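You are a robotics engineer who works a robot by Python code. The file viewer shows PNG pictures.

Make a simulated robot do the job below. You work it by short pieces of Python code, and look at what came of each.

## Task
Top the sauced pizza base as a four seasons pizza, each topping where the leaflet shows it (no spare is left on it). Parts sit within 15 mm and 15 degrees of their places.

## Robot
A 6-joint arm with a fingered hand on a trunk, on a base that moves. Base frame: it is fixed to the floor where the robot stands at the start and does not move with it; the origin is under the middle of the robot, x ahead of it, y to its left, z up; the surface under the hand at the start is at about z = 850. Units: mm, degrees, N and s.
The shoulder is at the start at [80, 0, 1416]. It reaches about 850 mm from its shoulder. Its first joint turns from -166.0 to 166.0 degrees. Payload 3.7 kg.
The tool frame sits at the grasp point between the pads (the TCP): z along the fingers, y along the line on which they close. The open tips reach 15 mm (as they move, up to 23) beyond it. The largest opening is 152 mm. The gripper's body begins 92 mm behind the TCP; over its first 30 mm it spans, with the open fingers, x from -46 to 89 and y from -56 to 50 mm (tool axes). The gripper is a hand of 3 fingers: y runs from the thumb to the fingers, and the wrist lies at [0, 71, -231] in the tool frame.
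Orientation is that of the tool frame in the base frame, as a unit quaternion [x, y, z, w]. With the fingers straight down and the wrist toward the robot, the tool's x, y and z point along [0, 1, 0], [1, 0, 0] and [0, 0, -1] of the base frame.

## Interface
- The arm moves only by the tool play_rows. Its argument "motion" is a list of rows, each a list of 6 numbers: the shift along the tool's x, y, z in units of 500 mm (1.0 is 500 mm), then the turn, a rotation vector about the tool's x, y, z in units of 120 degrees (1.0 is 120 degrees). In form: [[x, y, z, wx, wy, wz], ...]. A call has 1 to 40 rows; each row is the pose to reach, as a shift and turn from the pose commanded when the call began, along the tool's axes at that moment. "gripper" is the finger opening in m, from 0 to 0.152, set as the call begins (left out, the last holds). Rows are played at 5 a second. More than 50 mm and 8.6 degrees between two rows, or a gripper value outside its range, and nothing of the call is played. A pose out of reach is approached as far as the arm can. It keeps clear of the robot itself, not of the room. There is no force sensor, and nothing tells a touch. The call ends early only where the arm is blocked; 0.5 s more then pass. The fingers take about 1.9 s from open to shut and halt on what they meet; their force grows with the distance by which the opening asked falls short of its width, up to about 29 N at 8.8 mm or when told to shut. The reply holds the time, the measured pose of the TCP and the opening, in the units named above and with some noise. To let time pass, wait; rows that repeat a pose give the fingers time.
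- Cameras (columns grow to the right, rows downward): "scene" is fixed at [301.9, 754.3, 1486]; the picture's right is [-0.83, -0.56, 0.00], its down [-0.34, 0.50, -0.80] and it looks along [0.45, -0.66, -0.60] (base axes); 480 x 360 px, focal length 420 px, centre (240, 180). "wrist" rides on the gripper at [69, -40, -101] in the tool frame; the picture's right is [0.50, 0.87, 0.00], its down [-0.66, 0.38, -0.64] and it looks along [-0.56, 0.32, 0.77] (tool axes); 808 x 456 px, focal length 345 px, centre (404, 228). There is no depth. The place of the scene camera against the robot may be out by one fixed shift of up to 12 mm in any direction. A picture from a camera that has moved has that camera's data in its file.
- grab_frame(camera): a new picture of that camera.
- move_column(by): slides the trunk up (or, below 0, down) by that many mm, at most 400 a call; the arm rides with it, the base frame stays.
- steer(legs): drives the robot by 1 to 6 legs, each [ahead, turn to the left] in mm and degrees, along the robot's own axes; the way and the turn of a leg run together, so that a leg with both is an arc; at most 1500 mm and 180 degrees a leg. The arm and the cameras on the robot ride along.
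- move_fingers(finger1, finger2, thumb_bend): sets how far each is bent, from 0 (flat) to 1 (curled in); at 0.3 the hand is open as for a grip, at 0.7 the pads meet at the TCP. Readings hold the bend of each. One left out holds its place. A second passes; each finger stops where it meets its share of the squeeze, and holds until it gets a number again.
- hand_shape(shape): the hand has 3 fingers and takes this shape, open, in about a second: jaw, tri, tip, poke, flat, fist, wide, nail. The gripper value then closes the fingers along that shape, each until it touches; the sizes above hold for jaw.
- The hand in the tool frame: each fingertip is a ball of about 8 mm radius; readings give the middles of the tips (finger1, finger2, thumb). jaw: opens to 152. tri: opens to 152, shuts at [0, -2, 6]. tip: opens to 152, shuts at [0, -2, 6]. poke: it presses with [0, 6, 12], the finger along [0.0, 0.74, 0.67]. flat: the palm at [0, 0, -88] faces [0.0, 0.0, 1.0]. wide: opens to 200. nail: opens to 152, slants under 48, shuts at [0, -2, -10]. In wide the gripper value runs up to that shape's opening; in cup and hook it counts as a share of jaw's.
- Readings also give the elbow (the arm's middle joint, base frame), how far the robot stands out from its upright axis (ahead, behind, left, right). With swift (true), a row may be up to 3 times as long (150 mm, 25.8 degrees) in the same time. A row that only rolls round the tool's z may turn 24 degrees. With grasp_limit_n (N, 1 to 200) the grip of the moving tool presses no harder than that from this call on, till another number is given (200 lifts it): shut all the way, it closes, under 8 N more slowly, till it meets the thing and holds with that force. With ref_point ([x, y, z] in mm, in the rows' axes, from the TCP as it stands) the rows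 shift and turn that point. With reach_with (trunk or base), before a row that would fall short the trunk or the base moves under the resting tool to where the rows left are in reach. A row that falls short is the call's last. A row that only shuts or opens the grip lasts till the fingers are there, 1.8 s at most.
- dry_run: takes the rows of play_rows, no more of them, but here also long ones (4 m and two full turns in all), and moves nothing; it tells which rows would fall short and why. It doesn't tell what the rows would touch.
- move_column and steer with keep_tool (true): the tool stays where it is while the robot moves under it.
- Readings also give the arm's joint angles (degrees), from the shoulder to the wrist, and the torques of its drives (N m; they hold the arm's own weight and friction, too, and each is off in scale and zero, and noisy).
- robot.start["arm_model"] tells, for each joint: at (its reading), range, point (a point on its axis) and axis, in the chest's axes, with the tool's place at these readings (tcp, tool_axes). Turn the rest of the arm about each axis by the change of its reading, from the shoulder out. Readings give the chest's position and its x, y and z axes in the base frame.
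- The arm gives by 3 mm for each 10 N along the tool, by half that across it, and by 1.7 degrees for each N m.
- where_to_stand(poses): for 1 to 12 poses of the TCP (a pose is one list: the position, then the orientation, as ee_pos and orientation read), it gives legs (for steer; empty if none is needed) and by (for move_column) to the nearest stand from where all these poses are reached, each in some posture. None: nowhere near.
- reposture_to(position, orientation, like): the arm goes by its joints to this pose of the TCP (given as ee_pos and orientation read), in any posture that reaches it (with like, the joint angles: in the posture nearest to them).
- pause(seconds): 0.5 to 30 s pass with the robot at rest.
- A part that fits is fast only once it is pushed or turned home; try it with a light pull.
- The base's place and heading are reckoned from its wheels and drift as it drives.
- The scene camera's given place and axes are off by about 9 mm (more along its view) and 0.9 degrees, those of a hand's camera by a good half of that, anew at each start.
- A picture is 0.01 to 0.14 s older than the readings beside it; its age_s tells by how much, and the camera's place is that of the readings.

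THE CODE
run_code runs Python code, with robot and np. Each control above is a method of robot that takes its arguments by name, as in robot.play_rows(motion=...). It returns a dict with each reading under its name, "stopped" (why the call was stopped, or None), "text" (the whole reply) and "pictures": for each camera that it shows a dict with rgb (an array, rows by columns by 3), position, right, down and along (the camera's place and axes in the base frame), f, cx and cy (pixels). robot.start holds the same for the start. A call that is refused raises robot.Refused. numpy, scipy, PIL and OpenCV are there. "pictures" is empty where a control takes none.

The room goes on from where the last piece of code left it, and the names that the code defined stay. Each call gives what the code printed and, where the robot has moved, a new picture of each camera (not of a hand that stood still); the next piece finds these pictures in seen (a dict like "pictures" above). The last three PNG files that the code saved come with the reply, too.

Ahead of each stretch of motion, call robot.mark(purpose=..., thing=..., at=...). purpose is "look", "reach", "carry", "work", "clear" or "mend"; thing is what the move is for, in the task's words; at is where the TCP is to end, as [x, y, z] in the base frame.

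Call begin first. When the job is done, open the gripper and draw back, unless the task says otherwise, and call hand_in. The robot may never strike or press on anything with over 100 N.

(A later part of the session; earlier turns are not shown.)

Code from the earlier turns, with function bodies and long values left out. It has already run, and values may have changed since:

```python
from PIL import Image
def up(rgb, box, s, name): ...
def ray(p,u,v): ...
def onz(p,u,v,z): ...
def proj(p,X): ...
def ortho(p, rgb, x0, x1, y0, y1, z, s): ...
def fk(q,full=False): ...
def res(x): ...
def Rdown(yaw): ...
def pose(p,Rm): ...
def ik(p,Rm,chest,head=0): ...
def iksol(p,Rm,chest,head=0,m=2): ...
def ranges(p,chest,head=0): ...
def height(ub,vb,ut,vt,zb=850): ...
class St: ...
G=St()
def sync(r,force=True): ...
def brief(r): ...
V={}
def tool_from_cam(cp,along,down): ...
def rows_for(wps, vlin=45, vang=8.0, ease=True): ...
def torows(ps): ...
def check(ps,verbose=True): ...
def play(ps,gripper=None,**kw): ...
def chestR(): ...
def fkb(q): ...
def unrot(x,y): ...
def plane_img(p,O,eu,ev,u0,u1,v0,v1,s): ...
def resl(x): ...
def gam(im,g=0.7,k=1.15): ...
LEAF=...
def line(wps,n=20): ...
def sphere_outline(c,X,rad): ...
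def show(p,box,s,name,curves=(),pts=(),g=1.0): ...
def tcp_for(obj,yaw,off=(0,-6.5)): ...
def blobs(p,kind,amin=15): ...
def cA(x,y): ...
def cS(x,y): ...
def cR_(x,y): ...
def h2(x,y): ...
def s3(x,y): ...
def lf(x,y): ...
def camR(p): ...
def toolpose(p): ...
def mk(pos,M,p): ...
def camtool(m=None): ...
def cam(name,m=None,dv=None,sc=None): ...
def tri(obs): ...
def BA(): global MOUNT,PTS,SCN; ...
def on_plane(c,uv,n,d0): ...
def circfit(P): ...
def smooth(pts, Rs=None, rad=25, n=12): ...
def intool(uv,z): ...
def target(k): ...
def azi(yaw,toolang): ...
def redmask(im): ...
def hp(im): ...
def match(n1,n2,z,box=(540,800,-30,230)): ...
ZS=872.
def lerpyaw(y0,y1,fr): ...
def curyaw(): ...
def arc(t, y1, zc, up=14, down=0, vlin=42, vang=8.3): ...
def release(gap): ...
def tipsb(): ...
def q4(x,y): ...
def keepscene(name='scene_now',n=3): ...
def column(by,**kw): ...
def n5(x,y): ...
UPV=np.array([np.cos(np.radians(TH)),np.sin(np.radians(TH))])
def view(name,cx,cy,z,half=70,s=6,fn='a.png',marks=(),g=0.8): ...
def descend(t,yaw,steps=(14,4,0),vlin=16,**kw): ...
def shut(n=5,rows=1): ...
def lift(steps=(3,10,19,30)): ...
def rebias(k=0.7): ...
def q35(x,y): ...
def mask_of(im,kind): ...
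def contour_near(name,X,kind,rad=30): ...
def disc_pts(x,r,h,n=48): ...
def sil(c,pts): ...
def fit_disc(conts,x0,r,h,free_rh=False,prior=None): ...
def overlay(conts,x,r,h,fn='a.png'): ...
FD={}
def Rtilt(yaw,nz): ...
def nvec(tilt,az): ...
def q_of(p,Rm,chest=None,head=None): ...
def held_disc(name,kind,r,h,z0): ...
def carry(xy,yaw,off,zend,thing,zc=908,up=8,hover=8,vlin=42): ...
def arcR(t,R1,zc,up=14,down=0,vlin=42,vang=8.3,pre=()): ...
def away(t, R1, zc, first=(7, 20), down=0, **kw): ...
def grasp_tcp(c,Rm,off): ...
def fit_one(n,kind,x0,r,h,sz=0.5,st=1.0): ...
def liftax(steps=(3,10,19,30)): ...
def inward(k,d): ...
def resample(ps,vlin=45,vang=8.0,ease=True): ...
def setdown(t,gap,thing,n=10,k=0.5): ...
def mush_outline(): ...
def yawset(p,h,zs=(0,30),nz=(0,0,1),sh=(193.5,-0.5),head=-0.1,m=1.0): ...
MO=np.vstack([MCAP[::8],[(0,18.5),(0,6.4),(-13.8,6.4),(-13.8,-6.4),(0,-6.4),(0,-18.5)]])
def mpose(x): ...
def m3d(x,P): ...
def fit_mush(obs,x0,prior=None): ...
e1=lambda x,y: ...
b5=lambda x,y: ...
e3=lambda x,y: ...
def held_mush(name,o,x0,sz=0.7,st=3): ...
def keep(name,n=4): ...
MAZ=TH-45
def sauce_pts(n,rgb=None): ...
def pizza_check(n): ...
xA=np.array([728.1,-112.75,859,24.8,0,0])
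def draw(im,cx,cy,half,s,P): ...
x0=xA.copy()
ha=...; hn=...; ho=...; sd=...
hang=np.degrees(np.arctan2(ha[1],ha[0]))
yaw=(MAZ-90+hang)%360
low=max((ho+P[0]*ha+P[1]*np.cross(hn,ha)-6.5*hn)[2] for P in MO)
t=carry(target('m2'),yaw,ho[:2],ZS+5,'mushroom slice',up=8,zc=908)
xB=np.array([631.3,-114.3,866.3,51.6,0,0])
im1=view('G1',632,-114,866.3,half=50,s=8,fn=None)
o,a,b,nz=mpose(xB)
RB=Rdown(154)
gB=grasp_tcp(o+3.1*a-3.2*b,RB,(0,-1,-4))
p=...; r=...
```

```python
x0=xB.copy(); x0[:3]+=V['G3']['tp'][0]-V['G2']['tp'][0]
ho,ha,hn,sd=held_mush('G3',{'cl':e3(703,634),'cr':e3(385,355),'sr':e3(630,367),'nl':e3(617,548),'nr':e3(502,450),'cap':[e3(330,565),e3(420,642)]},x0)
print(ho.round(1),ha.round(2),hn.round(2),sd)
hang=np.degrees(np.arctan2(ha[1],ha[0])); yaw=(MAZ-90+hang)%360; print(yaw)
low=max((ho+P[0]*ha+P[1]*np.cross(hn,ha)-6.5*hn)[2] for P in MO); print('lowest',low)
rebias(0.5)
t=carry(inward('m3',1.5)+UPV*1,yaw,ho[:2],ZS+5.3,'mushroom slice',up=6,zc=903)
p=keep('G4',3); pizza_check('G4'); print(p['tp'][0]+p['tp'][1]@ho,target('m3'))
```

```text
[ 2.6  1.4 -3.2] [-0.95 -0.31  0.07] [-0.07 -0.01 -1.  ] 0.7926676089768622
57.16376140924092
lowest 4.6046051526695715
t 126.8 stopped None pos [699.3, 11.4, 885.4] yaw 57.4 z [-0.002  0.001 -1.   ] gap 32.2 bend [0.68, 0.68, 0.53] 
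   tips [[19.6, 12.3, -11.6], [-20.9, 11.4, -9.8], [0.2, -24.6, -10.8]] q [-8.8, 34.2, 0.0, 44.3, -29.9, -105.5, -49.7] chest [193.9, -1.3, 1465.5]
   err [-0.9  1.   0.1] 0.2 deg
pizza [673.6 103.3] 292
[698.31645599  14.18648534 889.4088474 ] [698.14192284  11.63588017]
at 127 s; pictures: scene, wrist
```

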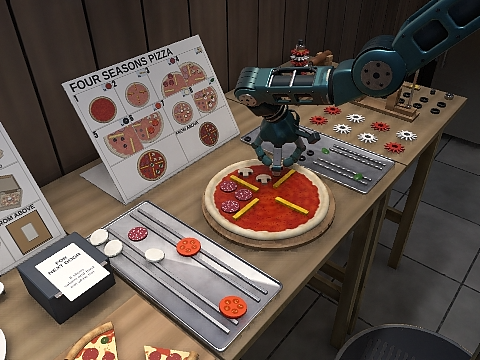

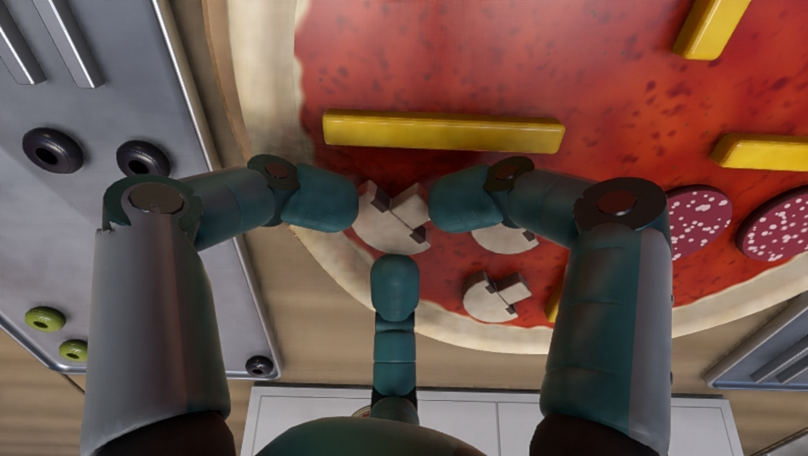

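```python
setdown(t+[0,0,0.3],39,'mushroom slice',k=0.6); keep('G5',2); pizza_check('G5')
RO=Rdown(150); gO=grasp_tcp([686.6,-102.2,856.2],RO,(0,-1.5,0))
robot.mark(purpose='reach',thing='black olive ring',at=gO.round(0).tolist())
r=away(gO+[0,0,30],RO,900,first=(7,18),down=4); p=keep('H1',4)
view('H1',682,-118,857.7,half=55,s=7,marks=[(686.6,-102.2,10.5),(679,-138,10.5)]);
```

```text
t 127.5 stopped None pos [699.9, 11.2, 877.2] yaw 57.4 z [ 0.  0. -1.] gap 32.2 bend [0.68, 0.68, 0.53] 
   tips [[19.6, 12.3, -11.6], [-20.8, 11.7, -10.2], [0.2, -24.6, -10.8]] q [-8.7, 35.2, 0.0, 40.7, -29.7, -103.1, -48.5] chest [192.8, -0.3, 1464.8]
   err [-0.3  0.8 -0.4] 0.2 deg
[-0.6, 10.12, -0.83, 3.19, -0.4, 0.02, 0.28]
t 128.6 stopped None pos [699.4, 10.5, 877.3] yaw 57.4 z [-0.002  0.001 -1.   ] gap 37.9 bend [0.65, 0.65, 0.51] 
   tips [[24.6, 14.3, -9.9], [-23.5, 14.0, -9.5], [-0.3, -27.2, -9.7]] q [-8.7, 35.2, 0.0, 40.6, -29.7, -102.9, -48.5] chest [193.3, -0.4, 1464.8]
   err [-0.8  0.1 -0.3] 0.2 deg
[-0.76, 11.02, -0.79, 3.18, -0.31, -0.27, 0.19]
pizza [673.2 103.4] 375
t 132.1 stopped None pos [686.8, -101.4, 887.0] yaw 150.0 z [ 0.003 -0.001 -1.   ] gap 38.3 bend [0.65, 0.65, 0.51] 
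   tips [[24.6, 14.3, -9.9], [-24.4, 14.3, -10.3], [-0.1, -28.3, -9.8]] q [10.5, 10.1, 0.0, 83.9, -14.8, -56.5, -156.6] chest [194.4, 0.0, 1465.5]
   err [1.5 0.  0.8] 0.2 deg
at 132 s; pictures: scene, wrist, a.png
```

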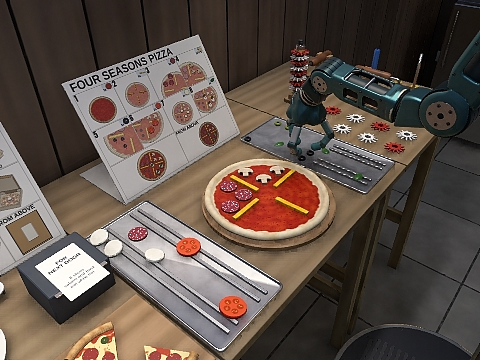

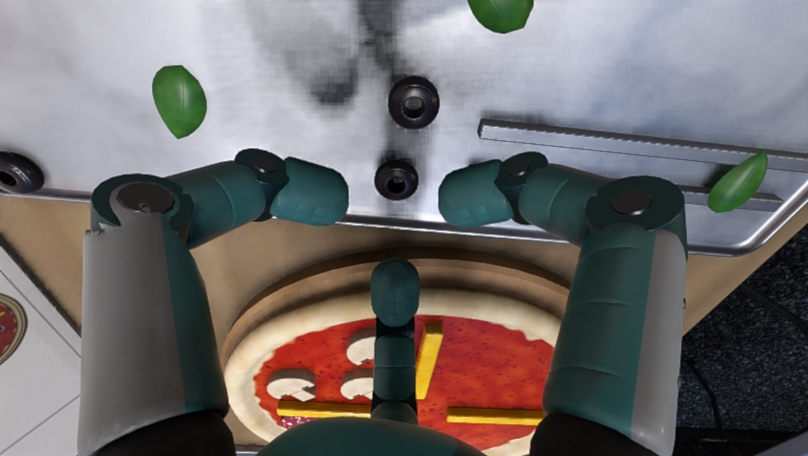

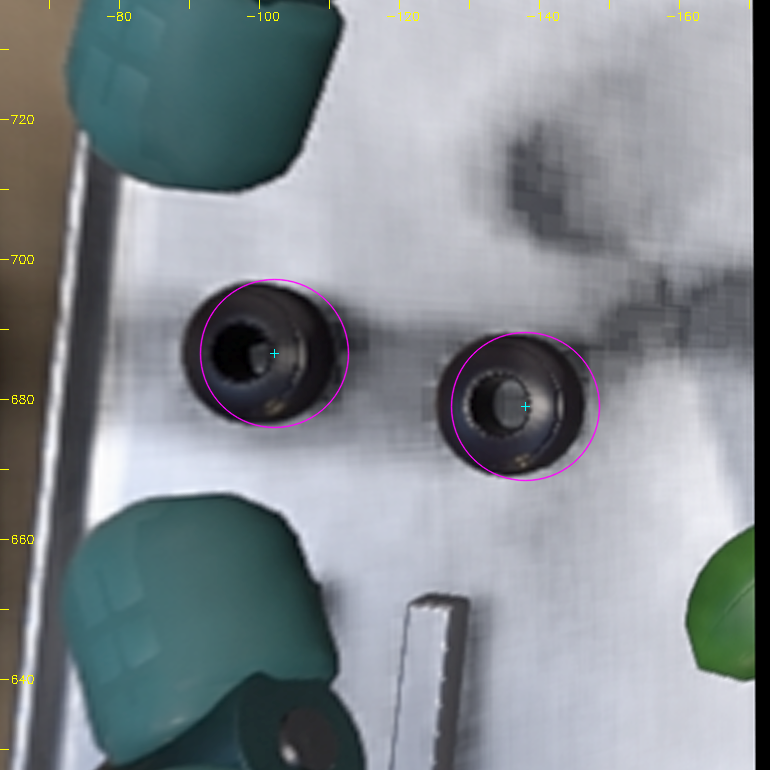

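```python
gO=grasp_tcp([686.6,-100.6,856.0],RO,(0,-1.5,0))
rebias(0.6)
r=play([(gO+[0,0,dz],RO) for dz in (17,7,1.5,0)],gripper=31); print(r['joint torques']); print(tipsb().round(1))
p=keep('H2',3)
if np.linalg.norm(G.mp-G.p)<2.5:
    r=shut(5)
    robot.mark(purpose='carry',thing='black olive ring',at=[*target('o2').round(0).tolist(),876])
    r=liftax(); p=keep('H3',3)
show(p,(290,120,500,310),4,'a.png',g=0.7)
```

```text
t 133.4 stopped None pos [685.4, -101.3, 856.0] yaw 150.0 z [ 0.003 -0.001 -1.   ] gap 29.2 bend [0.68, 0.68, 0.54] 
   tips [[19.6, 11.3, -10.1], [-19.0, 10.8, -10.4], [-0.1, -24.2, -10.2]] q [10.4, 10.4, 0.0, 76.5, -16.4, -49.7, -154.0] chest [194.2, -0.2, 1465.5]
   err [ 0.1 -1.5  0. ] 0.2 deg
[-0.44, 5.9, -0.02, 5.08, -0.01, 0.63, 0.19]
[[ 665.8 -112.6  866.1]
 [ 685.5  -79.4  866.4]
 [ 706.4 -113.3  866.3]]
t 134.5 stopped None pos [685.1, -101.1, 855.5] yaw 150.0 z [ 0.  0. -1.] gap 16.9 bend [0.72, 0.72, 0.57] 
   tips [[13.1, 6.8, -10.5], [-13.9, 8.0, -9.7], [-0.3, -16.8, -11.6]] q [10.4, 10.4, 0.0, 76.5, -16.4, -49.7, -154.0] chest [194.6, -0.1, 1465.4]
   err [-0.2 -1.2 -0.5] 0.0 deg
t 135.8 stopped None pos [684.1, -100.5, 884.7] yaw 149.9 z [ 0.003 -0.001 -1.   ] gap 16.8 bend [0.72, 0.72, 0.57] 
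   tips [[12.2, 8.3, -9.9], [-13.9, 8.0, -9.7], [0.2, -17.0, -9.5]] q [10.4, 9.7, 0.0, 83.8, -15.0, -56.1, -156.2] chest [194.3, -0.1, 1465.5]
   err [-1.2 -0.7 -1.3] 0.2 deg
at 136 s; pictures: scene, wrist, a.png
```

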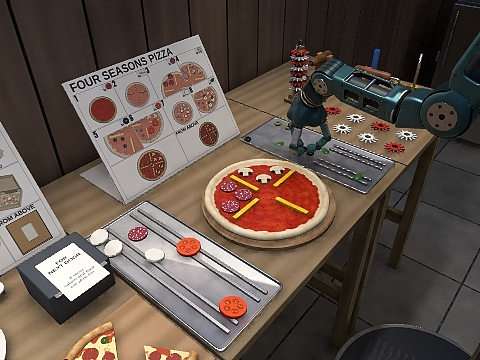

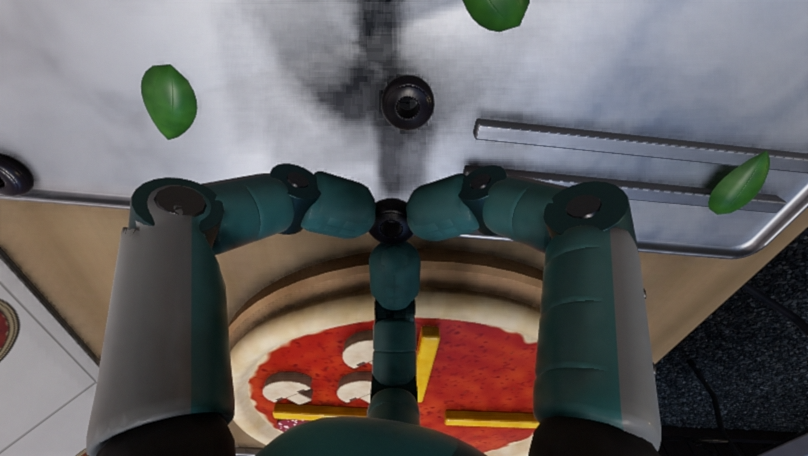

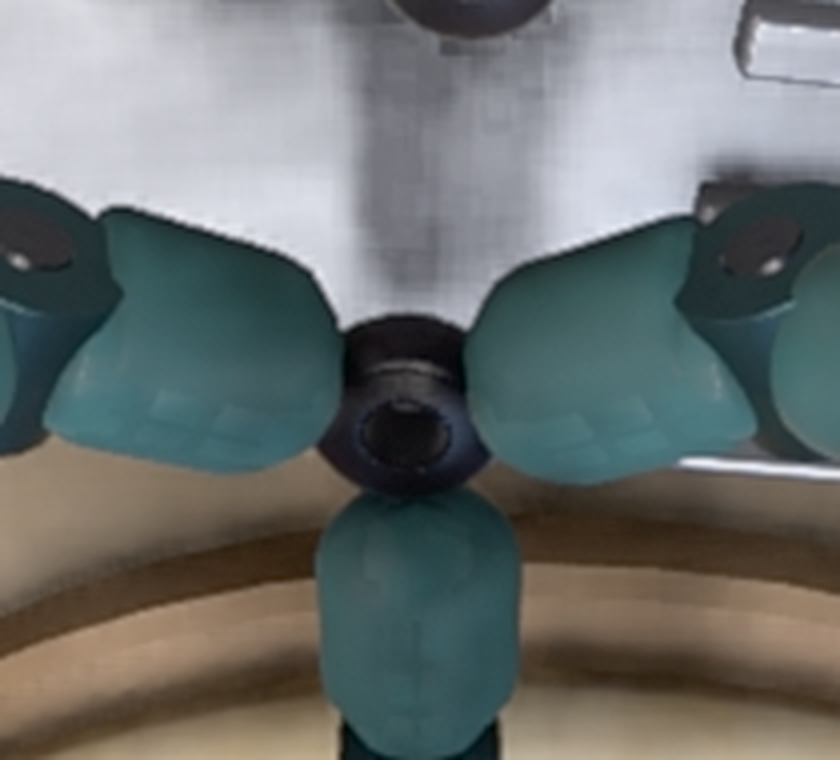

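```python
PC=np.array([673.9,103.1])
rebias(0.5)
t=carry(target('o2'),129,(0,-0.7),ZS+4.0,'black olive ring',up=8,zc=905)
p=keep('H4',3); pizza_check('H4'); print(p['tp'][0]+p['tp'][1]@[0,-0.7,0],target('o2'))
assert np.linalg.norm(G.mp-G.p)<4 and G.r['finger_gap']>14
setdown(t,28,'black olive ring',k=0.6); keep('H5',2)
RO=Rdown(146); gO=grasp_tcp([679.1,-136.8,855.0],RO,(0,-1.5,0))
robot.mark(purpose='reach',thing='black olive ring',at=gO.round(0).tolist())
r=away(gO+[0,0,28],RO,905,first=(7,20),down=8); p=keep('I1',4)
view('I1',679,-137,857.7,half=45,s=7,marks=[(679.1,-136.8,10.5)]);
```

```text
t 138.1 stopped None pos [634.8, 149.3, 884.4] yaw 129.0 z [ 0.001 -0.004 -1.   ] gap 16.0 bend [0.72, 0.72, 0.57] 
   tips [[12.6, 7.3, -10.0], [-13.9, 8.0, -9.7], [0.2, -17.0, -9.5]] q [-33.1, 13.7, 0.0, 78.1, -40.0, -87.6, -95.8] chest [194.2, -0.3, 1465.5]
   err [-0.9  0.7  0.4] 0.2 deg
pizza [674.5 104. ] 332
[635.27708136 149.16712252 884.71556932] [636.18279982 148.07379454]
t 139.0 stopped None pos [635.2, 147.3, 875.3] yaw 129.0 z [ 0.001 -0.004 -1.   ] gap 16.0 bend [0.72, 0.72, 0.57] 
   tips [[12.6, 7.3, -10.0], [-13.9, 8.0, -9.7], [0.2, -17.0, -9.5]] q [-32.9, 13.9, 0.0, 76.0, -40.0, -85.9, -94.7] chest [194.2, -0.1, 1465.5]
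   err [-0.5 -1.3 -0.7] 0.2 deg
[-1.37, 6.24, -0.4, 4.13, -0.5, 0.15, 0.22]
t 140.2 stopped None pos [634.9, 147.2, 875.0] yaw 129.0 z [-0.001 -0.003 -1.   ] gap 26.5 bend [0.69, 0.69, 0.54] 
   tips [[19.0, 10.3, -10.1], [-18.8, 10.6, -10.1], [-0.1, -21.8, -10.4]] q [-32.9, 13.8, 0.0, 75.9, -40.0, -85.9, -94.6] chest [194.2, -0.1, 1465.5]
   err [-0.8 -1.4 -1. ] 0.2 deg
[-0.71, 7.27, -0.38, 3.99, -0.58, 0.21, 0.22]
t 142.8 stopped None pos [680.0, -135.2, 883.9] yaw 146.1 z [-0.001  0.002 -1.   ] gap 27.3 bend [0.69, 0.69, 0.54] 
   tips [[19.0, 10.3, -10.1], [-18.8, 10.6, -10.1], [-0.1, -21.8, -10.4]] q [15.3, 10.8, 0.0, 82.1, -14.3, -55.4, -157.3] chest [194.2, 0.2, 1465.5]
   err [2.1 0.8 0.9] 0.1 deg
at 143 s; pictures: scene, wrist, a.png
```

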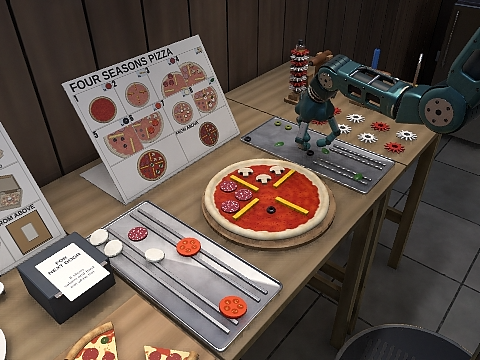

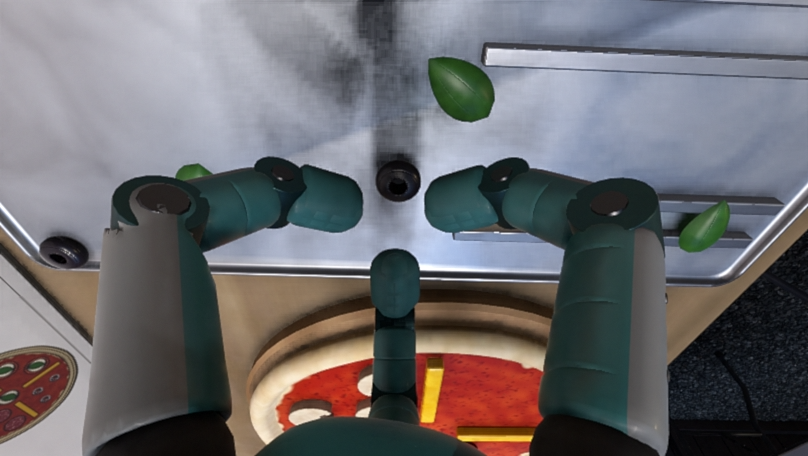

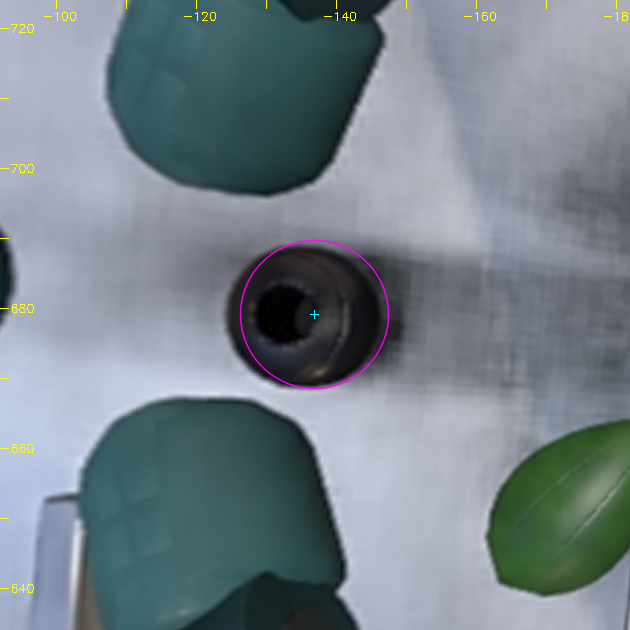

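```python
gO=grasp_tcp([678.9,-135.9,855.8],RO,(0,-1.5,0))
rebias(0.6)
r=play([(gO+[0,0,dz],RO) for dz in (16,6,1.5,0)],gripper=32); print(r['joint torques'])
assert np.linalg.norm(G.mp-G.p)<2.5
r=shut(5)
robot.mark(purpose='carry',thing='black olive ring',at=[*target('o1').round(0).tolist(),876])
r=liftax(); p=keep('I3',3)
show(p,(290,120,500,310),3,'a.png',g=0.7)
if 14<G.r['finger_gap']<20:
    rebias(0.5)
    t=carry(target('o1'),116,(0,-0.7),ZS+4.3,'black olive ring',up=8,zc=905)
    p=keep('I4',3); pizza_check('I4'); print(p['tp'][0]+p['tp'][1]@[0,-0.7,0],target('o1'))
```

```text
t 143.7 stopped None pos [678.9, -136.2, 853.7] yaw 145.9 z [-0.004  0.003 -1.   ] gap 30.6 bend [0.67, 0.67, 0.53] 
   tips [[20.9, 11.8, -9.2], [-21.2, 11.9, -10.3], [0.3, -24.4, -9.8]] q [15.5, 11.1, 0.0, 75.3, -15.6, -49.0, -155.2] chest [194.3, -0.2, 1465.5]
   err [ 1.2 -1.1 -2.1] 0.3 deg
[-0.4, 6.89, -1.08, 4.01, -0.23, 0.87, 0.32]
Traceback (most recent call last):
  File "code90", line 5, in <module>
    assert np.linalg.norm(G.mp-G.p)<2.5
           ^^^^^^^^^^^^^^^^^^^^^^^^^^^^
AssertionError
at 144 s; pictures: scene, wrist
```

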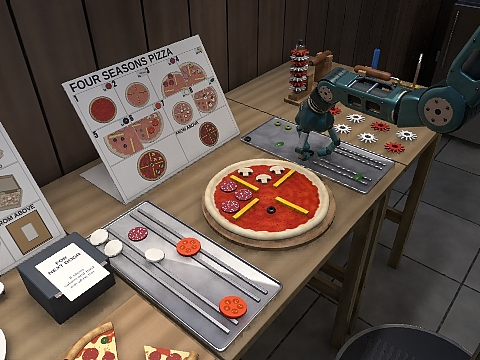

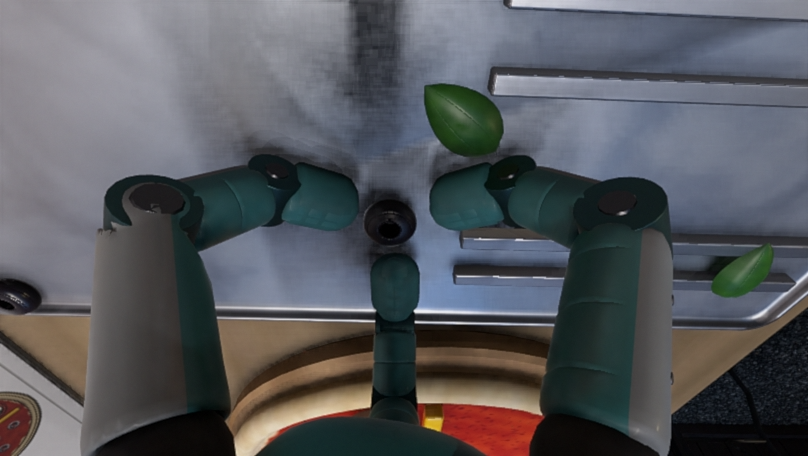

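```python
r=shut(5); zg=G.mp[2]
robot.mark(purpose='carry',thing='black olive ring',at=[*target('o1').round(0).tolist(),876])
r=liftax(); p=keep('I3',3)
show(p,(290,120,500,310),3,'a.png',g=0.7)
if 14<G.r['finger_gap']<20:
    rebias(0.6)
    t=carry(target('o1'),116,(0,-0.7),ZS+(zg-852.5)+0.8,'black olive ring',up=8,zc=905)
    p=keep('I4',3); pizza_check('I4'); print(p['tp'][0]+p['tp'][1]@[0,-0.7,0],target('o1'),t)
```

```text
t 145.1 stopped None pos [678.7, -136.0, 853.5] yaw 145.9 z [-0.001  0.002 -1.   ] gap 17.9 bend [0.72, 0.72, 0.57] 
   tips [[13.0, 7.8, -9.7], [-13.8, 8.3, -10.9], [1.2, -17.6, -10.9]] q [15.5, 11.0, 0.0, 75.3, -15.6, -49.0, -155.2] chest [194.3, -0.1, 1465.5]
   err [ 1.  -0.9 -2.3] 0.1 deg
t 146.4 stopped None pos [675.9, -135.7, 883.8] yaw 145.9 z [-0.001  0.002 -1.   ] gap 18.1 bend [0.72, 0.72, 0.57] 
   tips [[13.1, 8.1, -10.9], [-13.8, 8.3, -10.9], [1.2, -17.6, -10.9]] q [15.3, 10.1, 0.0, 83.1, -14.3, -55.7, -157.3] chest [194.1, -0.1, 1465.5]
   err [-1.8 -0.6 -2. ] 0.1 deg
t 148.8 stopped None pos [643.2, 186.9, 883.8] yaw 116.1 z [-0.002  0.001 -1.   ] gap 17.3 bend [0.72, 0.71, 0.57] 
   tips [[13.8, 7.3, -9.4], [-14.4, 8.5, -9.6], [0.8, -16.4, -10.0]] q [-36.6, 22.5, 0.0, 64.6, -39.2, -94.5, -80.2] chest [194.3, -0.4, 1465.5]
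   err [-0.2 -2.6  2. ] 0.2 deg
pizza [674.9 103.2] 267
[643.57146304 186.50857196 883.85667539] [643.75107461 188.82860847] [643.4442148  189.45776431 873.8       ]
at 149 s; pictures: scene, wrist, a.png
```

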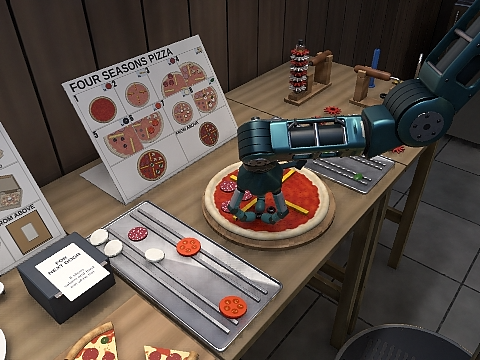

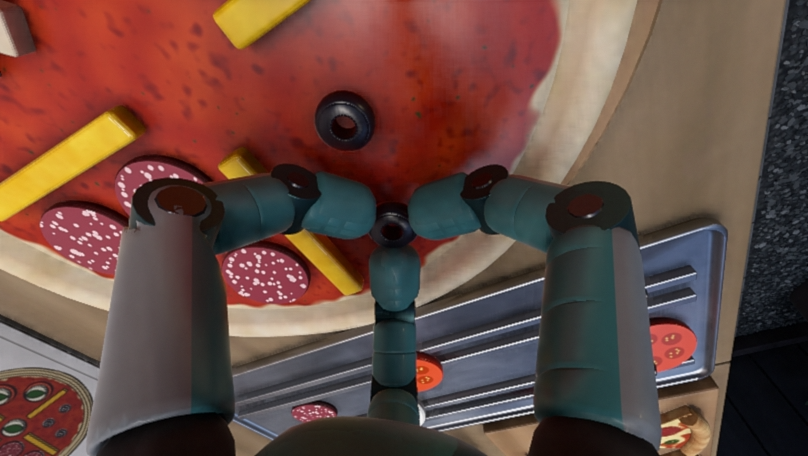

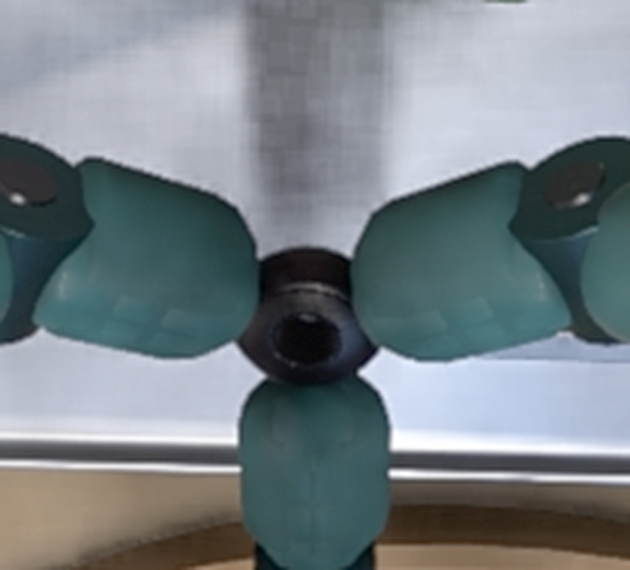

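```python
setdown(t+[0,-0.5,0.8],28,'black olive ring',k=0.6); keep('I5',2)
RO=Rdown(138); gO=grasp_tcp([861.4,-105.2,856.5],RO,(0,-1.5,0))
print(q_of(gO,RO,[194,0,1345]))
robot.mark(purpose='reach',thing='black olive ring',at=gO.round(0).tolist())
r=away(gO+[0,0,152],RO,985,first=(7,20)); p=keep('J0',4)
r=column(-120); p=keep('J1',4)
view('J1',865,-105,858,half=55,s=7,marks=[(861.4,-105.2,10.5)]);
```

```text
t 149.7 stopped None pos [643.3, 188.9, 874.1] yaw 116.1 z [-0.002  0.001 -1.   ] gap 17.2 bend [0.72, 0.71, 0.57] 
   tips [[13.8, 7.3, -9.4], [-14.4, 8.5, -9.6], [0.8, -16.4, -10.0]] q [-36.8, 23.0, 0.0, 61.6, -39.0, -92.7, -78.6] chest [194.3, 0.1, 1465.5]
   err [-0.1 -0.1 -0.5] 0.2 deg
[-0.37, 8.22, -0.68, 4.56, -0.56, -0.06, 0.17]
t 150.9 stopped None pos [643.1, 188.7, 874.1] yaw 116.1 z [-0.002  0.001 -1.   ] gap 26.0 bend [0.69, 0.69, 0.55] 
   tips [[18.3, 11.1, -9.8], [-19.2, 10.9, -9.5], [0.0, -21.1, -9.7]] q [-36.7, 23.0, 0.0, 61.7, -39.0, -92.7, -78.6] chest [194.3, 0.0, 1465.5]
   err [-0.3 -0.3 -0.5] 0.2 deg
[-0.77, 8.6, -0.1, 3.71, -0.54, 0.1, 0.31]
[6.0, 49.0, 36.0, -28.0, -54.0, -134.0]
t 154.1 stopped None pos [859.1, -104.3, 1008.4] yaw 137.8 z [ 0.003  0.003 -1.   ] gap 27.1 bend [0.69, 0.69, 0.55] 
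   tips [[18.3, 11.1, -9.8], [-19.2, 10.9, -9.5], [-0.3, -22.3, -8.5]] q [6.0, 46.8, 0.0, 46.8, -25.2, -61.9, -138.2] chest [194.1, 0.1, 1465.5]
   err [-1.2 -0.1 -0.1] 0.3 deg
t 156.2 stopped None pos [861.3, -104.1, 887.8] yaw 137.8 z [ 0.003  0.003 -1.   ] gap 27.1 bend [0.69, 0.69, 0.55] 
   tips [[18.3, 11.1, -9.8], [-19.2, 10.9, -9.5], [-0.3, -22.3, -8.5]] q [6.0, 46.9, 0.0, 46.1, -25.5, -61.3, -137.8] chest [194.3, -1.3, 1348.0]
   err [ 1.   0.1 -0.7]
at 156 s; pictures: scene, wrist, a.png
```

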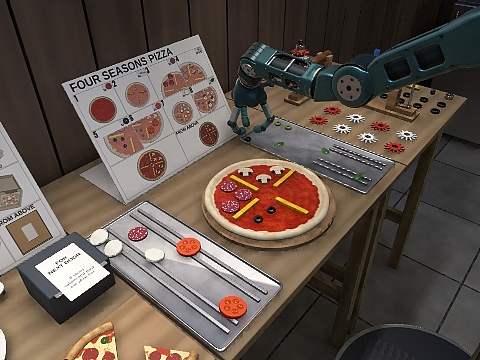

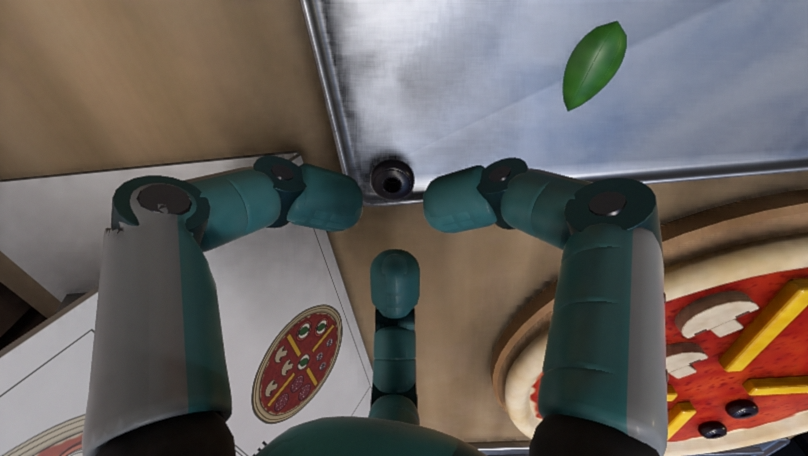

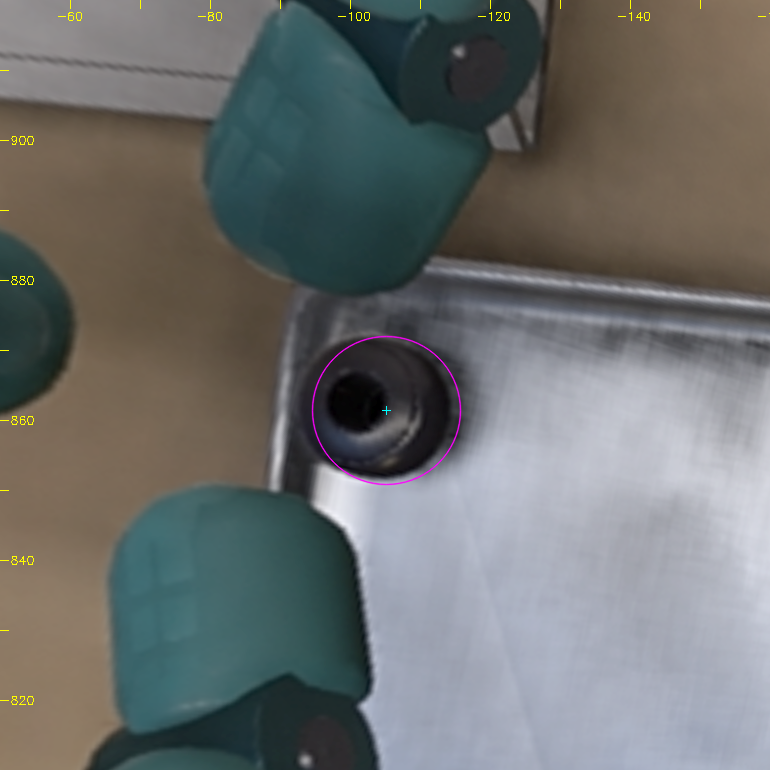

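```python
gO=grasp_tcp([861.8,-104.2,856.3],RO,(0,-1.5,0))
rebias(0.6)
r=play([(gO+[0,0,dz],RO) for dz in (18,7,1.5,0)],gripper=32); print(r['joint torques']); keep('J2',2)
assert np.linalg.norm((G.mp-G.p)[:2])<3 and G.mp[2]<858.5
r=shut(5); zg=G.mp[2]
robot.mark(purpose='carry',thing='black olive ring',at=[*target('o3').round(0).tolist(),876])
r=liftax(); p=keep('J3',3)
show(p,(290,120,500,310),3,'a.png',g=0.7)
print(yawset([*target('o3'),876],1348,(0,25)))
```

```text
t 157.0 stopped None pos [860.9, -103.7, 856.8] yaw 137.8 z [ 0.003  0.003 -1.   ] gap 30.5 bend [0.67, 0.67, 0.53] 
   tips [[20.9, 11.6, -8.9], [-21.3, 11.7, -10.1], [0.2, -24.1, -9.9]] q [5.9, 48.6, 0.0, 35.7, -28.0, -53.6, -133.1] chest [194.3, -1.3, 1348.0]
   err [ 0.2 -0.5  0.5] 0.3 deg
[-0.02, 13.05, -0.31, 4.25, -0.2, 0.61, 0.18]
t 157.9 stopped None pos [860.7, -103.4, 854.9] yaw 137.8 z [ 0.003  0.003 -1.   ] gap 17.1 bend [0.72, 0.69, 0.58] 
   tips [[13.5, 6.8, -9.1], [-18.9, 10.6, -9.3], [-0.3, -16.6, -9.2]] q [5.9, 48.6, 0.0, 35.6, -28.0, -53.4, -133.0] chest [194.3, -1.5, 1347.9]
   err [ 0.  -0.2 -1.4] 0.3 deg
t 159.2 stopped None pos [858.9, -103.8, 884.7] yaw 137.8 z [ 0.003  0.003 -1.   ] gap 16.8 bend [0.73, 0.71, 0.58] 
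   tips [[11.2, 6.3, -10.3], [-16.3, 9.4, -10.0], [0.3, -16.2, -10.4]] q [5.9, 46.4, 0.0, 46.5, -25.5, -61.2, -137.7] chest [194.4, -1.4, 1347.9]
   err [-1.8 -0.6 -1.6] 0.3 deg
[[129, 195], [216, 258]]
at 159 s; pictures: scene, wrist, a.png
```

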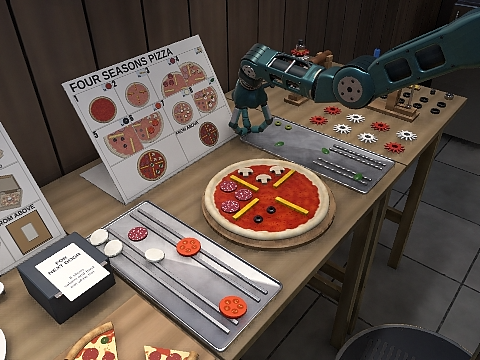

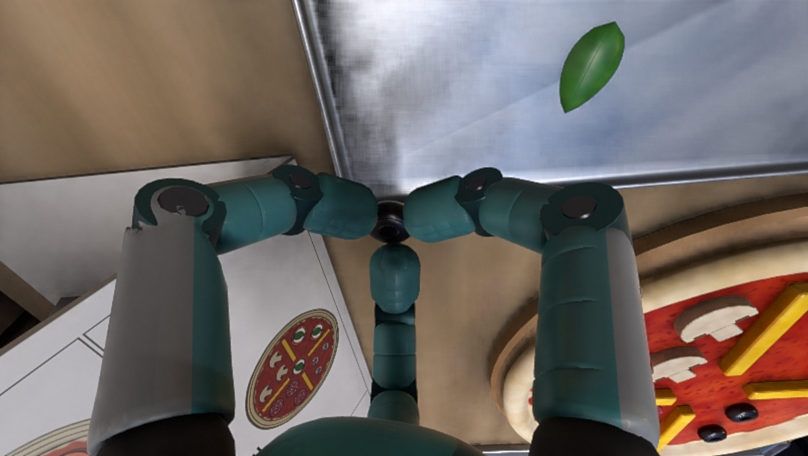

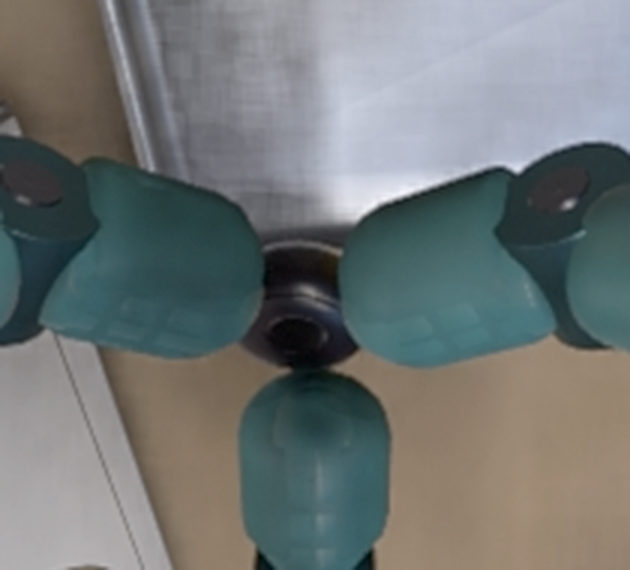

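```python
rebias(0.6)
t=carry(target('o3'),144,(-1,0),ZS+5,'black olive ring',up=6,zc=908)
p=keep('J4',3); pizza_check('J4'); print(p['tp'][0]+p['tp'][1]@[-1,0,0],target('o3'),t)
show(p,(290,120,500,310),3,'a.png',g=0.7)
```

```text
t 161.8 stopped None pos [595.7, 146.7, 883.7] yaw 143.7 z [-0.001  0.002 -1.   ] gap 15.2 bend [0.73, 0.71, 0.58] 
   tips [[11.9, 6.1, -8.5], [-16.3, 9.4, -10.0], [0.3, -16.2, -10.4]] q [-35.8, 7.8, 0.0, 112.1, -38.6, -102.1, -122.4] chest [194.7, -1.3, 1347.9]
   err [ 2.  -0.6 -1.3] 0.3 deg
pizza [675.1 104. ] 257
[595.87709842 148.33802075 884.16246124] [594.28491936 148.13917389] [593.69713411 147.3301569  877.        ]
at 162 s; pictures: scene, wrist, a.png
```

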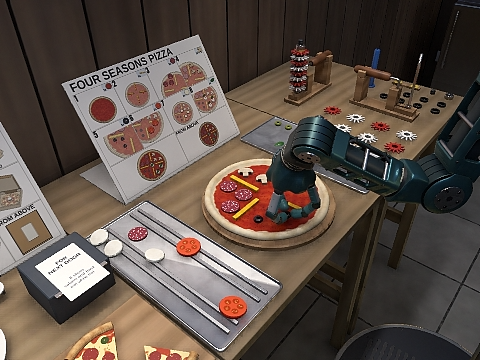

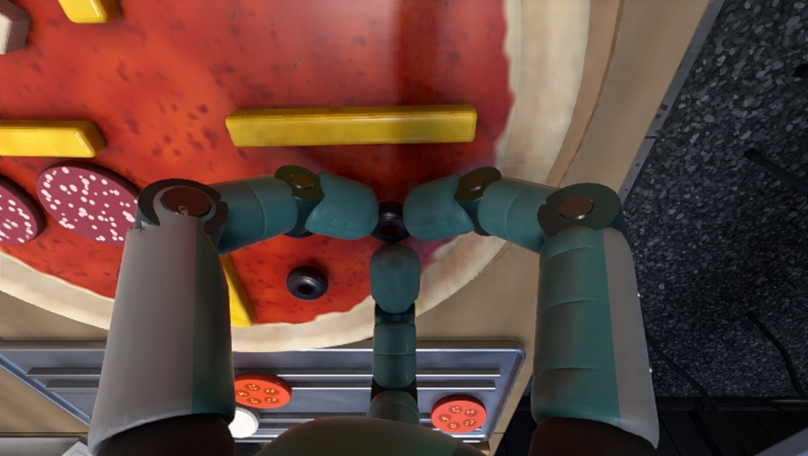

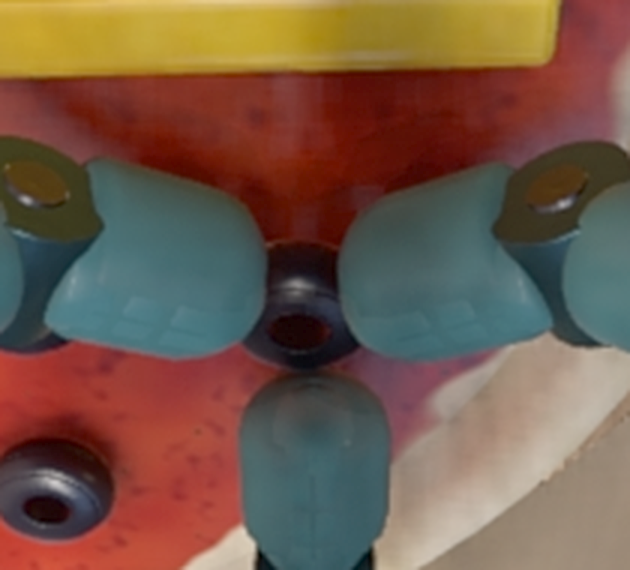

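```python
setdown(t+[0.5,0.3,-0.3],28,'black olive ring',k=0.6); keep('J5',2)
rows=[]
for k,X,views in (('t1',[724,323,863],('C1','C4','J4')),('t2',[569,392,861],('D1','C3','J4','I4'))):
    conts={n:contour_near(n,X,'tom') for n in views}
    x,sd=fit_disc(conts,X+[0,0],25,6,True); print(k,x.round(1),round(sd,2)); FD[k]=x
    rows.append(overlay(conts,x,x[5],x[6]))
Image.fromarray(np.vstack(rows)).save('a.png')
```

```text
t 162.7 stopped None pos [594.4, 148.4, 877.6] yaw 143.7 z [-0.     0.004 -1.   ] gap 15.2 bend [0.73, 0.71, 0.58] 
   tips [[11.9, 6.1, -8.5], [-14.7, 8.6, -10.8], [0.3, -16.2, -10.4]] q [-35.9, 7.4, 0.0, 111.3, -38.4, -101.2, -121.5] chest [194.2, -1.6, 1348.0]
   err [0.2 0.8 0.9] 0.4 deg
[-0.56, 4.16, -0.3, 3.2, -0.14, 0.49, 0.2]
t 164.1 stopped None pos [594.4, 147.6, 877.4] yaw 143.7 z [-0.     0.004 -1.   ] gap 27.7 bend [0.68, 0.69, 0.55] 
   tips [[18.9, 11.2, -10.6], [-19.4, 10.9, -10.3], [0.1, -22.2, -10.2]] q [-35.9, 7.4, 0.0, 111.2, -38.4, -101.1, -121.5] chest [194.5, -1.2, 1347.9]
   err [ 0.2 -0.   0.7] 0.4 deg
[-0.34, 5.77, -0.37, 4.16, -0.51, 0.56, 0.24]
t1 [706.8 307.2 874.2  -4.5  23.9  43.7 -15.4] 2.71
t2 [568.3 391.4 863.1   1.1 -13.1  23.2   0.7] 1.89
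at 164 s; pictures: scene, wrist, a.png
```

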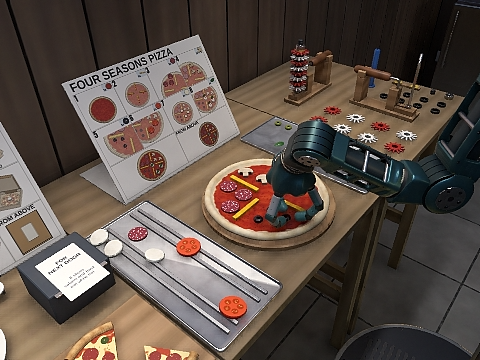

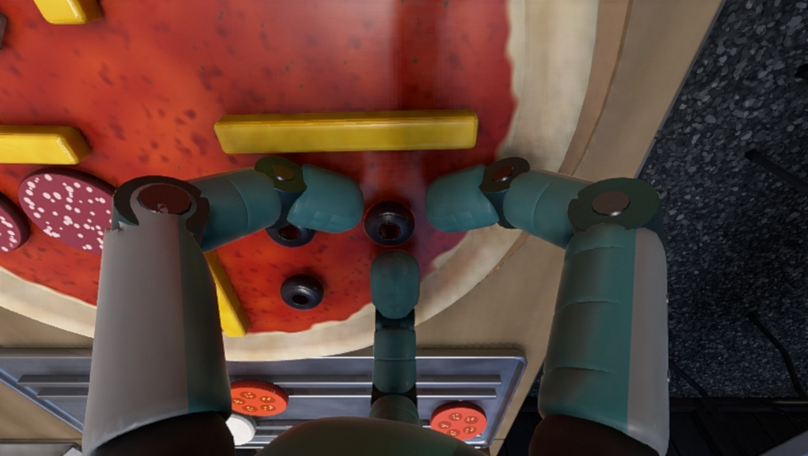

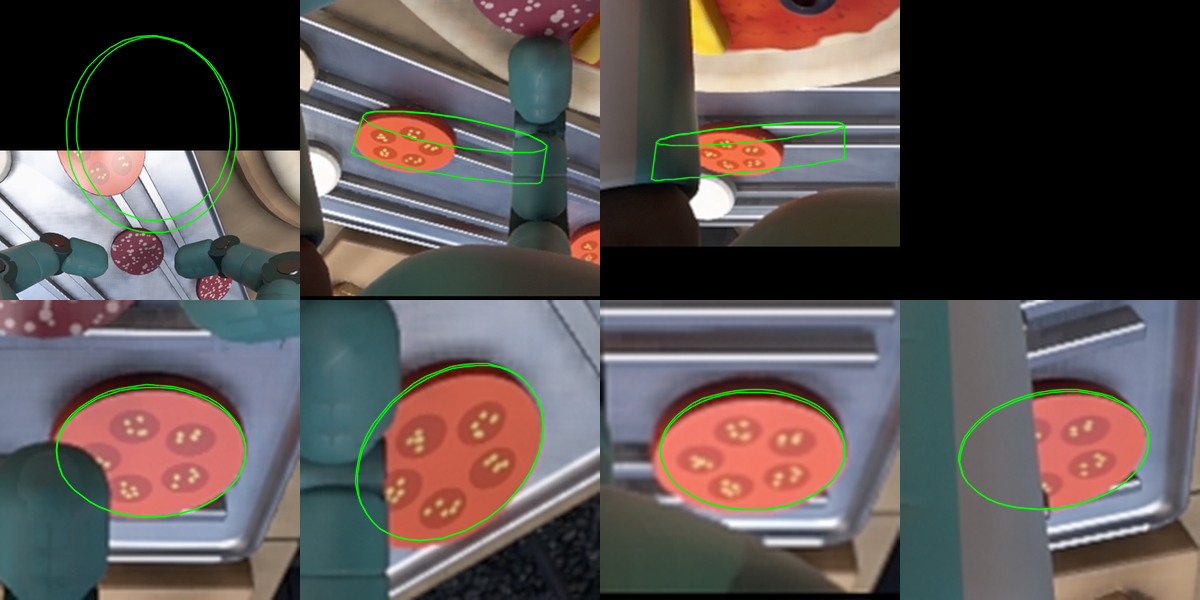

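```python
RT=Rdown(174); gT=np.array([725,322.5,864.])
robot.mark(purpose='reach',thing='tomato slice',at=gT.round(0).tolist())
r=lift((7,20)); rebias(0.5)
ps=arcR(gT+[0,0,36],RT,908,up=0,down=4); assert check(ps)==0
r=play(ps,gripper=60); p=keep('K1',4)
conts={'K1':contour_near('K1',gT,'tom')}
x,sd=fit_disc(conts,[*gT,0,0],25,6,True,prior=lambda x:np.array([(x[2]-x[6]/2-860)/0.3,x[3],x[4]])); print(x.round(1),sd)
view('K1',725,323,866,half=70,s=6,marks=[(x[0],x[1],x[5])]);
```

```text
t 164.9 stopped None pos [593.8, 146.9, 898.5] yaw 143.7 z [-0.     0.004 -1.   ] gap 28.4 bend [0.69, 0.69, 0.55] 
   tips [[18.9, 11.2, -10.6], [-19.4, 10.9, -10.3], [0.1, -22.2, -10.2]] q [-35.9, 8.6, 0.0, 114.5, -39.1, -104.6, -124.3] chest [194.5, -1.2, 1347.9]
   err [-0.4 -0.7  1.8] 0.4 deg
t 166.8 stopped None pos [723.9, 322.3, 901.5] yaw 173.8 z [-0.003  0.003 -1.   ] gap 59.2 bend [0.56, 0.56, 0.44] 
   tips [[32.6, 19.3, -2.4], [-33.7, 19.3, -2.6], [0.1, -39.2, -2.4]] q [-41.1, 39.0, 0.0, 64.7, -29.0, -76.0, -132.8] chest [194.4, -1.4, 1347.9]
   err [-1.1 -0.2  1.5] 0.3 deg
[725.7 326.1 862.2   0.4  -0.   24.5   4.4] 0.12740077046732076
at 167 s; pictures: scene, wrist, a.png
```

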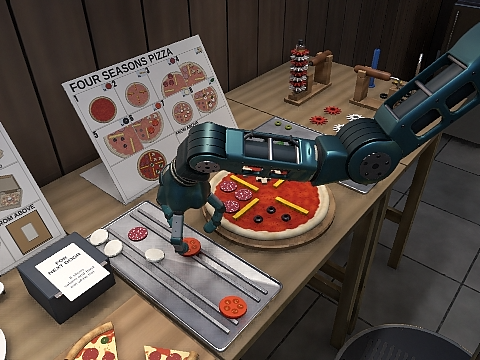

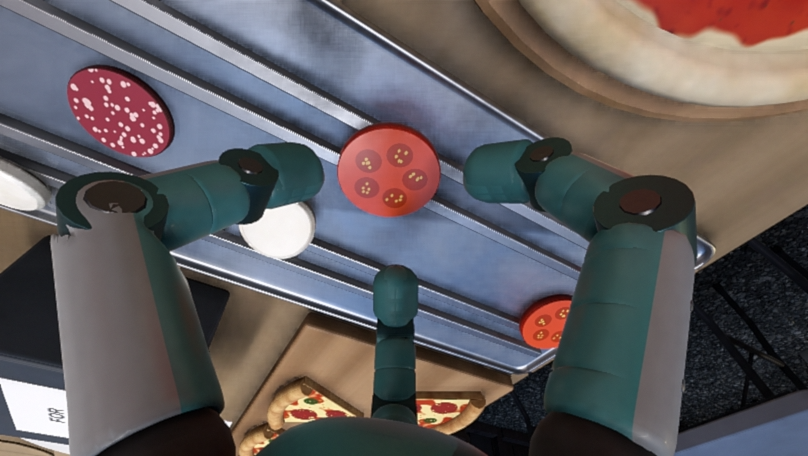

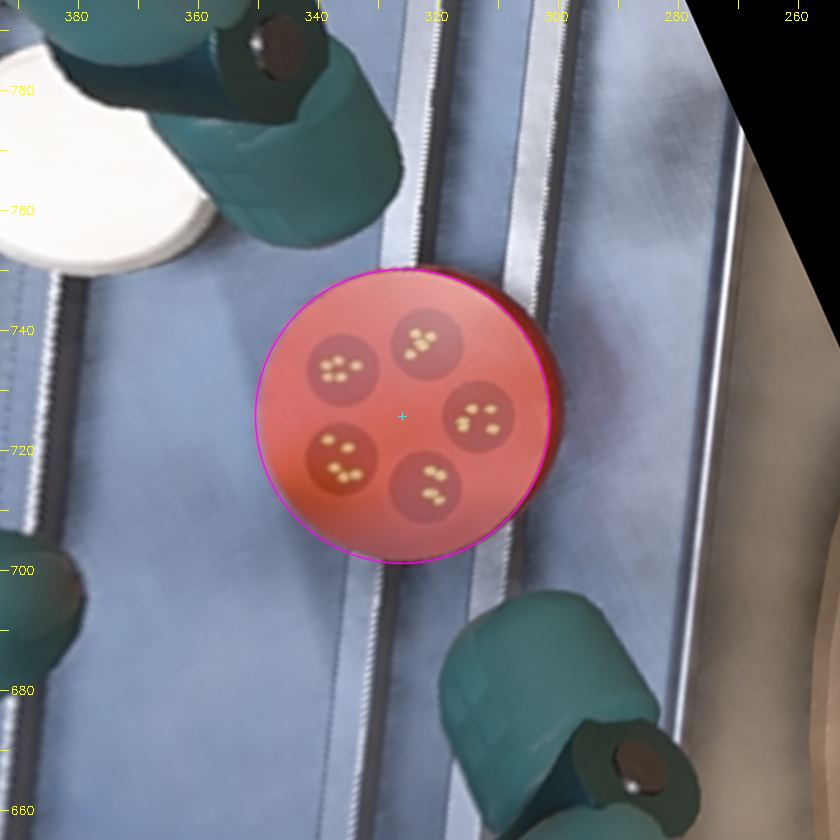

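```python
gT=grasp_tcp([725.7,325.6,860.3],RT,(0,-0.7,0))
rebias(0.6)
r=play([(gT+[0,0,dz],RT) for dz in (26,14,10)],gripper=54); p=keep('K2',2)
hd=held_disc('K2','tom',24.5,4.6,G.mp[2]-862.3); print(hd.round(1))
d=G.R@np.array([hd[0],hd[1]+0.7,0]); print(d)
t=G.p+d*0.8; t[2]=G.p[2]+(860.3-G.mp[2])
r=play([(t+[0,0,3],RT),(t,RT)]); print(r['joint torques']); print(tipsb().round(1))
p=keep('K3',2); hd=held_disc('K3','tom',24.5,4.6,G.mp[2]-862.3); print(hd.round(1))
```

```text
t 167.8 stopped None pos [726.9, 325.3, 869.5] yaw 173.8 z [-0.003  0.003 -1.   ] gap 53.5 bend [0.6, 0.6, 0.48] 
   tips [[28.8, 16.7, -5.6], [-29.2, 17.2, -5.4], [0.1, -33.9, -5.3]] q [-41.1, 39.5, 0.0, 56.8, -30.1, -69.5, -128.9] chest [194.5, -1.1, 1347.9]
   err [ 1.9 -0.4 -0.8] 0.3 deg
[-0.3  0.2  7.2 -1.1  1. ]
[-0.82094401  0.35410145  0.        ]
t 168.4 stopped None pos [726.9, 326.1, 861.1] yaw 173.8 z [-0.003  0.003 -1.   ] gap 53.6 bend [0.59, 0.59, 0.46] 
   tips [[30.6, 17.3, -6.2], [-29.8, 16.9, -5.6], [0.9, -35.0, -5.9]] q [-41.3, 39.3, 0.0, 55.4, -30.6, -68.2, -127.8] chest [194.3, -1.2, 1348.0]
   err [2.6 0.1 0. ] 0.3 deg
[-0.23, 11.89, 0.05, 3.88, -0.24, 0.8, 0.34]
[[706.4 297.5 867.3]
 [713.3 357.5 866.8]
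 [761.6 321.4 866.9]]
[-0.  -1.6 -1.2 -1.4  1.2]
at 168 s; pictures: scene, wrist
```

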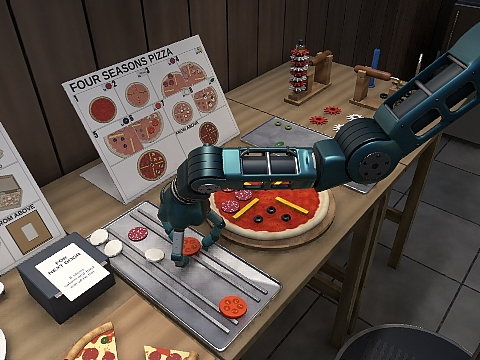

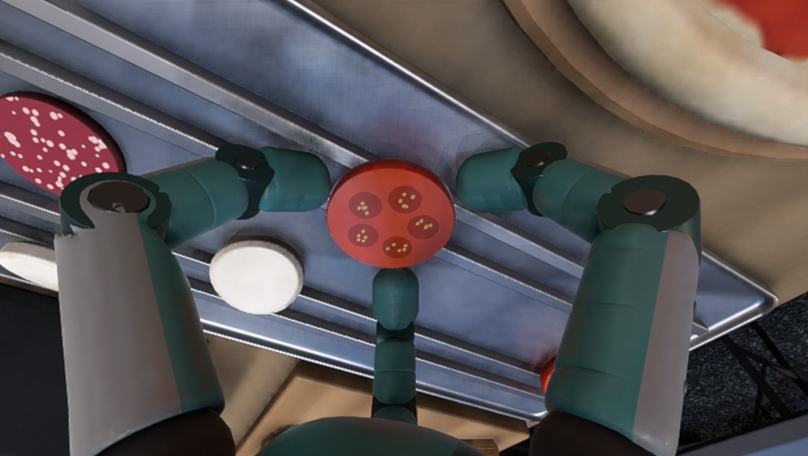

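```python
r=shut(5)
robot.mark(purpose='carry',thing='tomato slice',at=[*target('t1').round(0).tolist(),876])
r=liftax(); p=keep('K4',3); hd=held_disc('K4','tom',24.5,4.6,-1); print(hd.round(1))
print(yawset([*target('t1'),876],1348,(0,25)))
```

```text
t 169.5 stopped None pos [726.6, 324.4, 859.8] yaw 173.8 z [-0.003  0.003 -1.   ] gap 47.0 bend [0.63, 0.63, 0.49] 
   tips [[25.7, 15.6, -9.5], [-26.9, 15.1, -9.9], [0.2, -32.2, -8.3]] q [-41.3, 39.3, 0.0, 55.3, -30.5, -68.1, -127.8] chest [194.6, -1.1, 1347.9]
   err [ 2.3 -1.6 -1.3] 0.3 deg
t 170.8 stopped None pos [725.0, 326.7, 890.8] yaw 173.8 z [-0.003  0.003 -1.   ] gap 47.3 bend [0.63, 0.63, 0.49] 
   tips [[26.3, 14.8, -9.7], [-26.9, 15.1, -9.9], [0.2, -32.2, -8.3]] q [-41.4, 39.4, 0.0, 61.7, -29.5, -73.7, -131.0] chest [194.5, -1.1, 1347.9]
   err [ 0.7  0.7 -0.3] 0.3 deg
[-0.9 -0.1 -3.2 -2.8  1.9]
[[108, 174], [195, 258]]
at 171 s; pictures: scene, wrist
```

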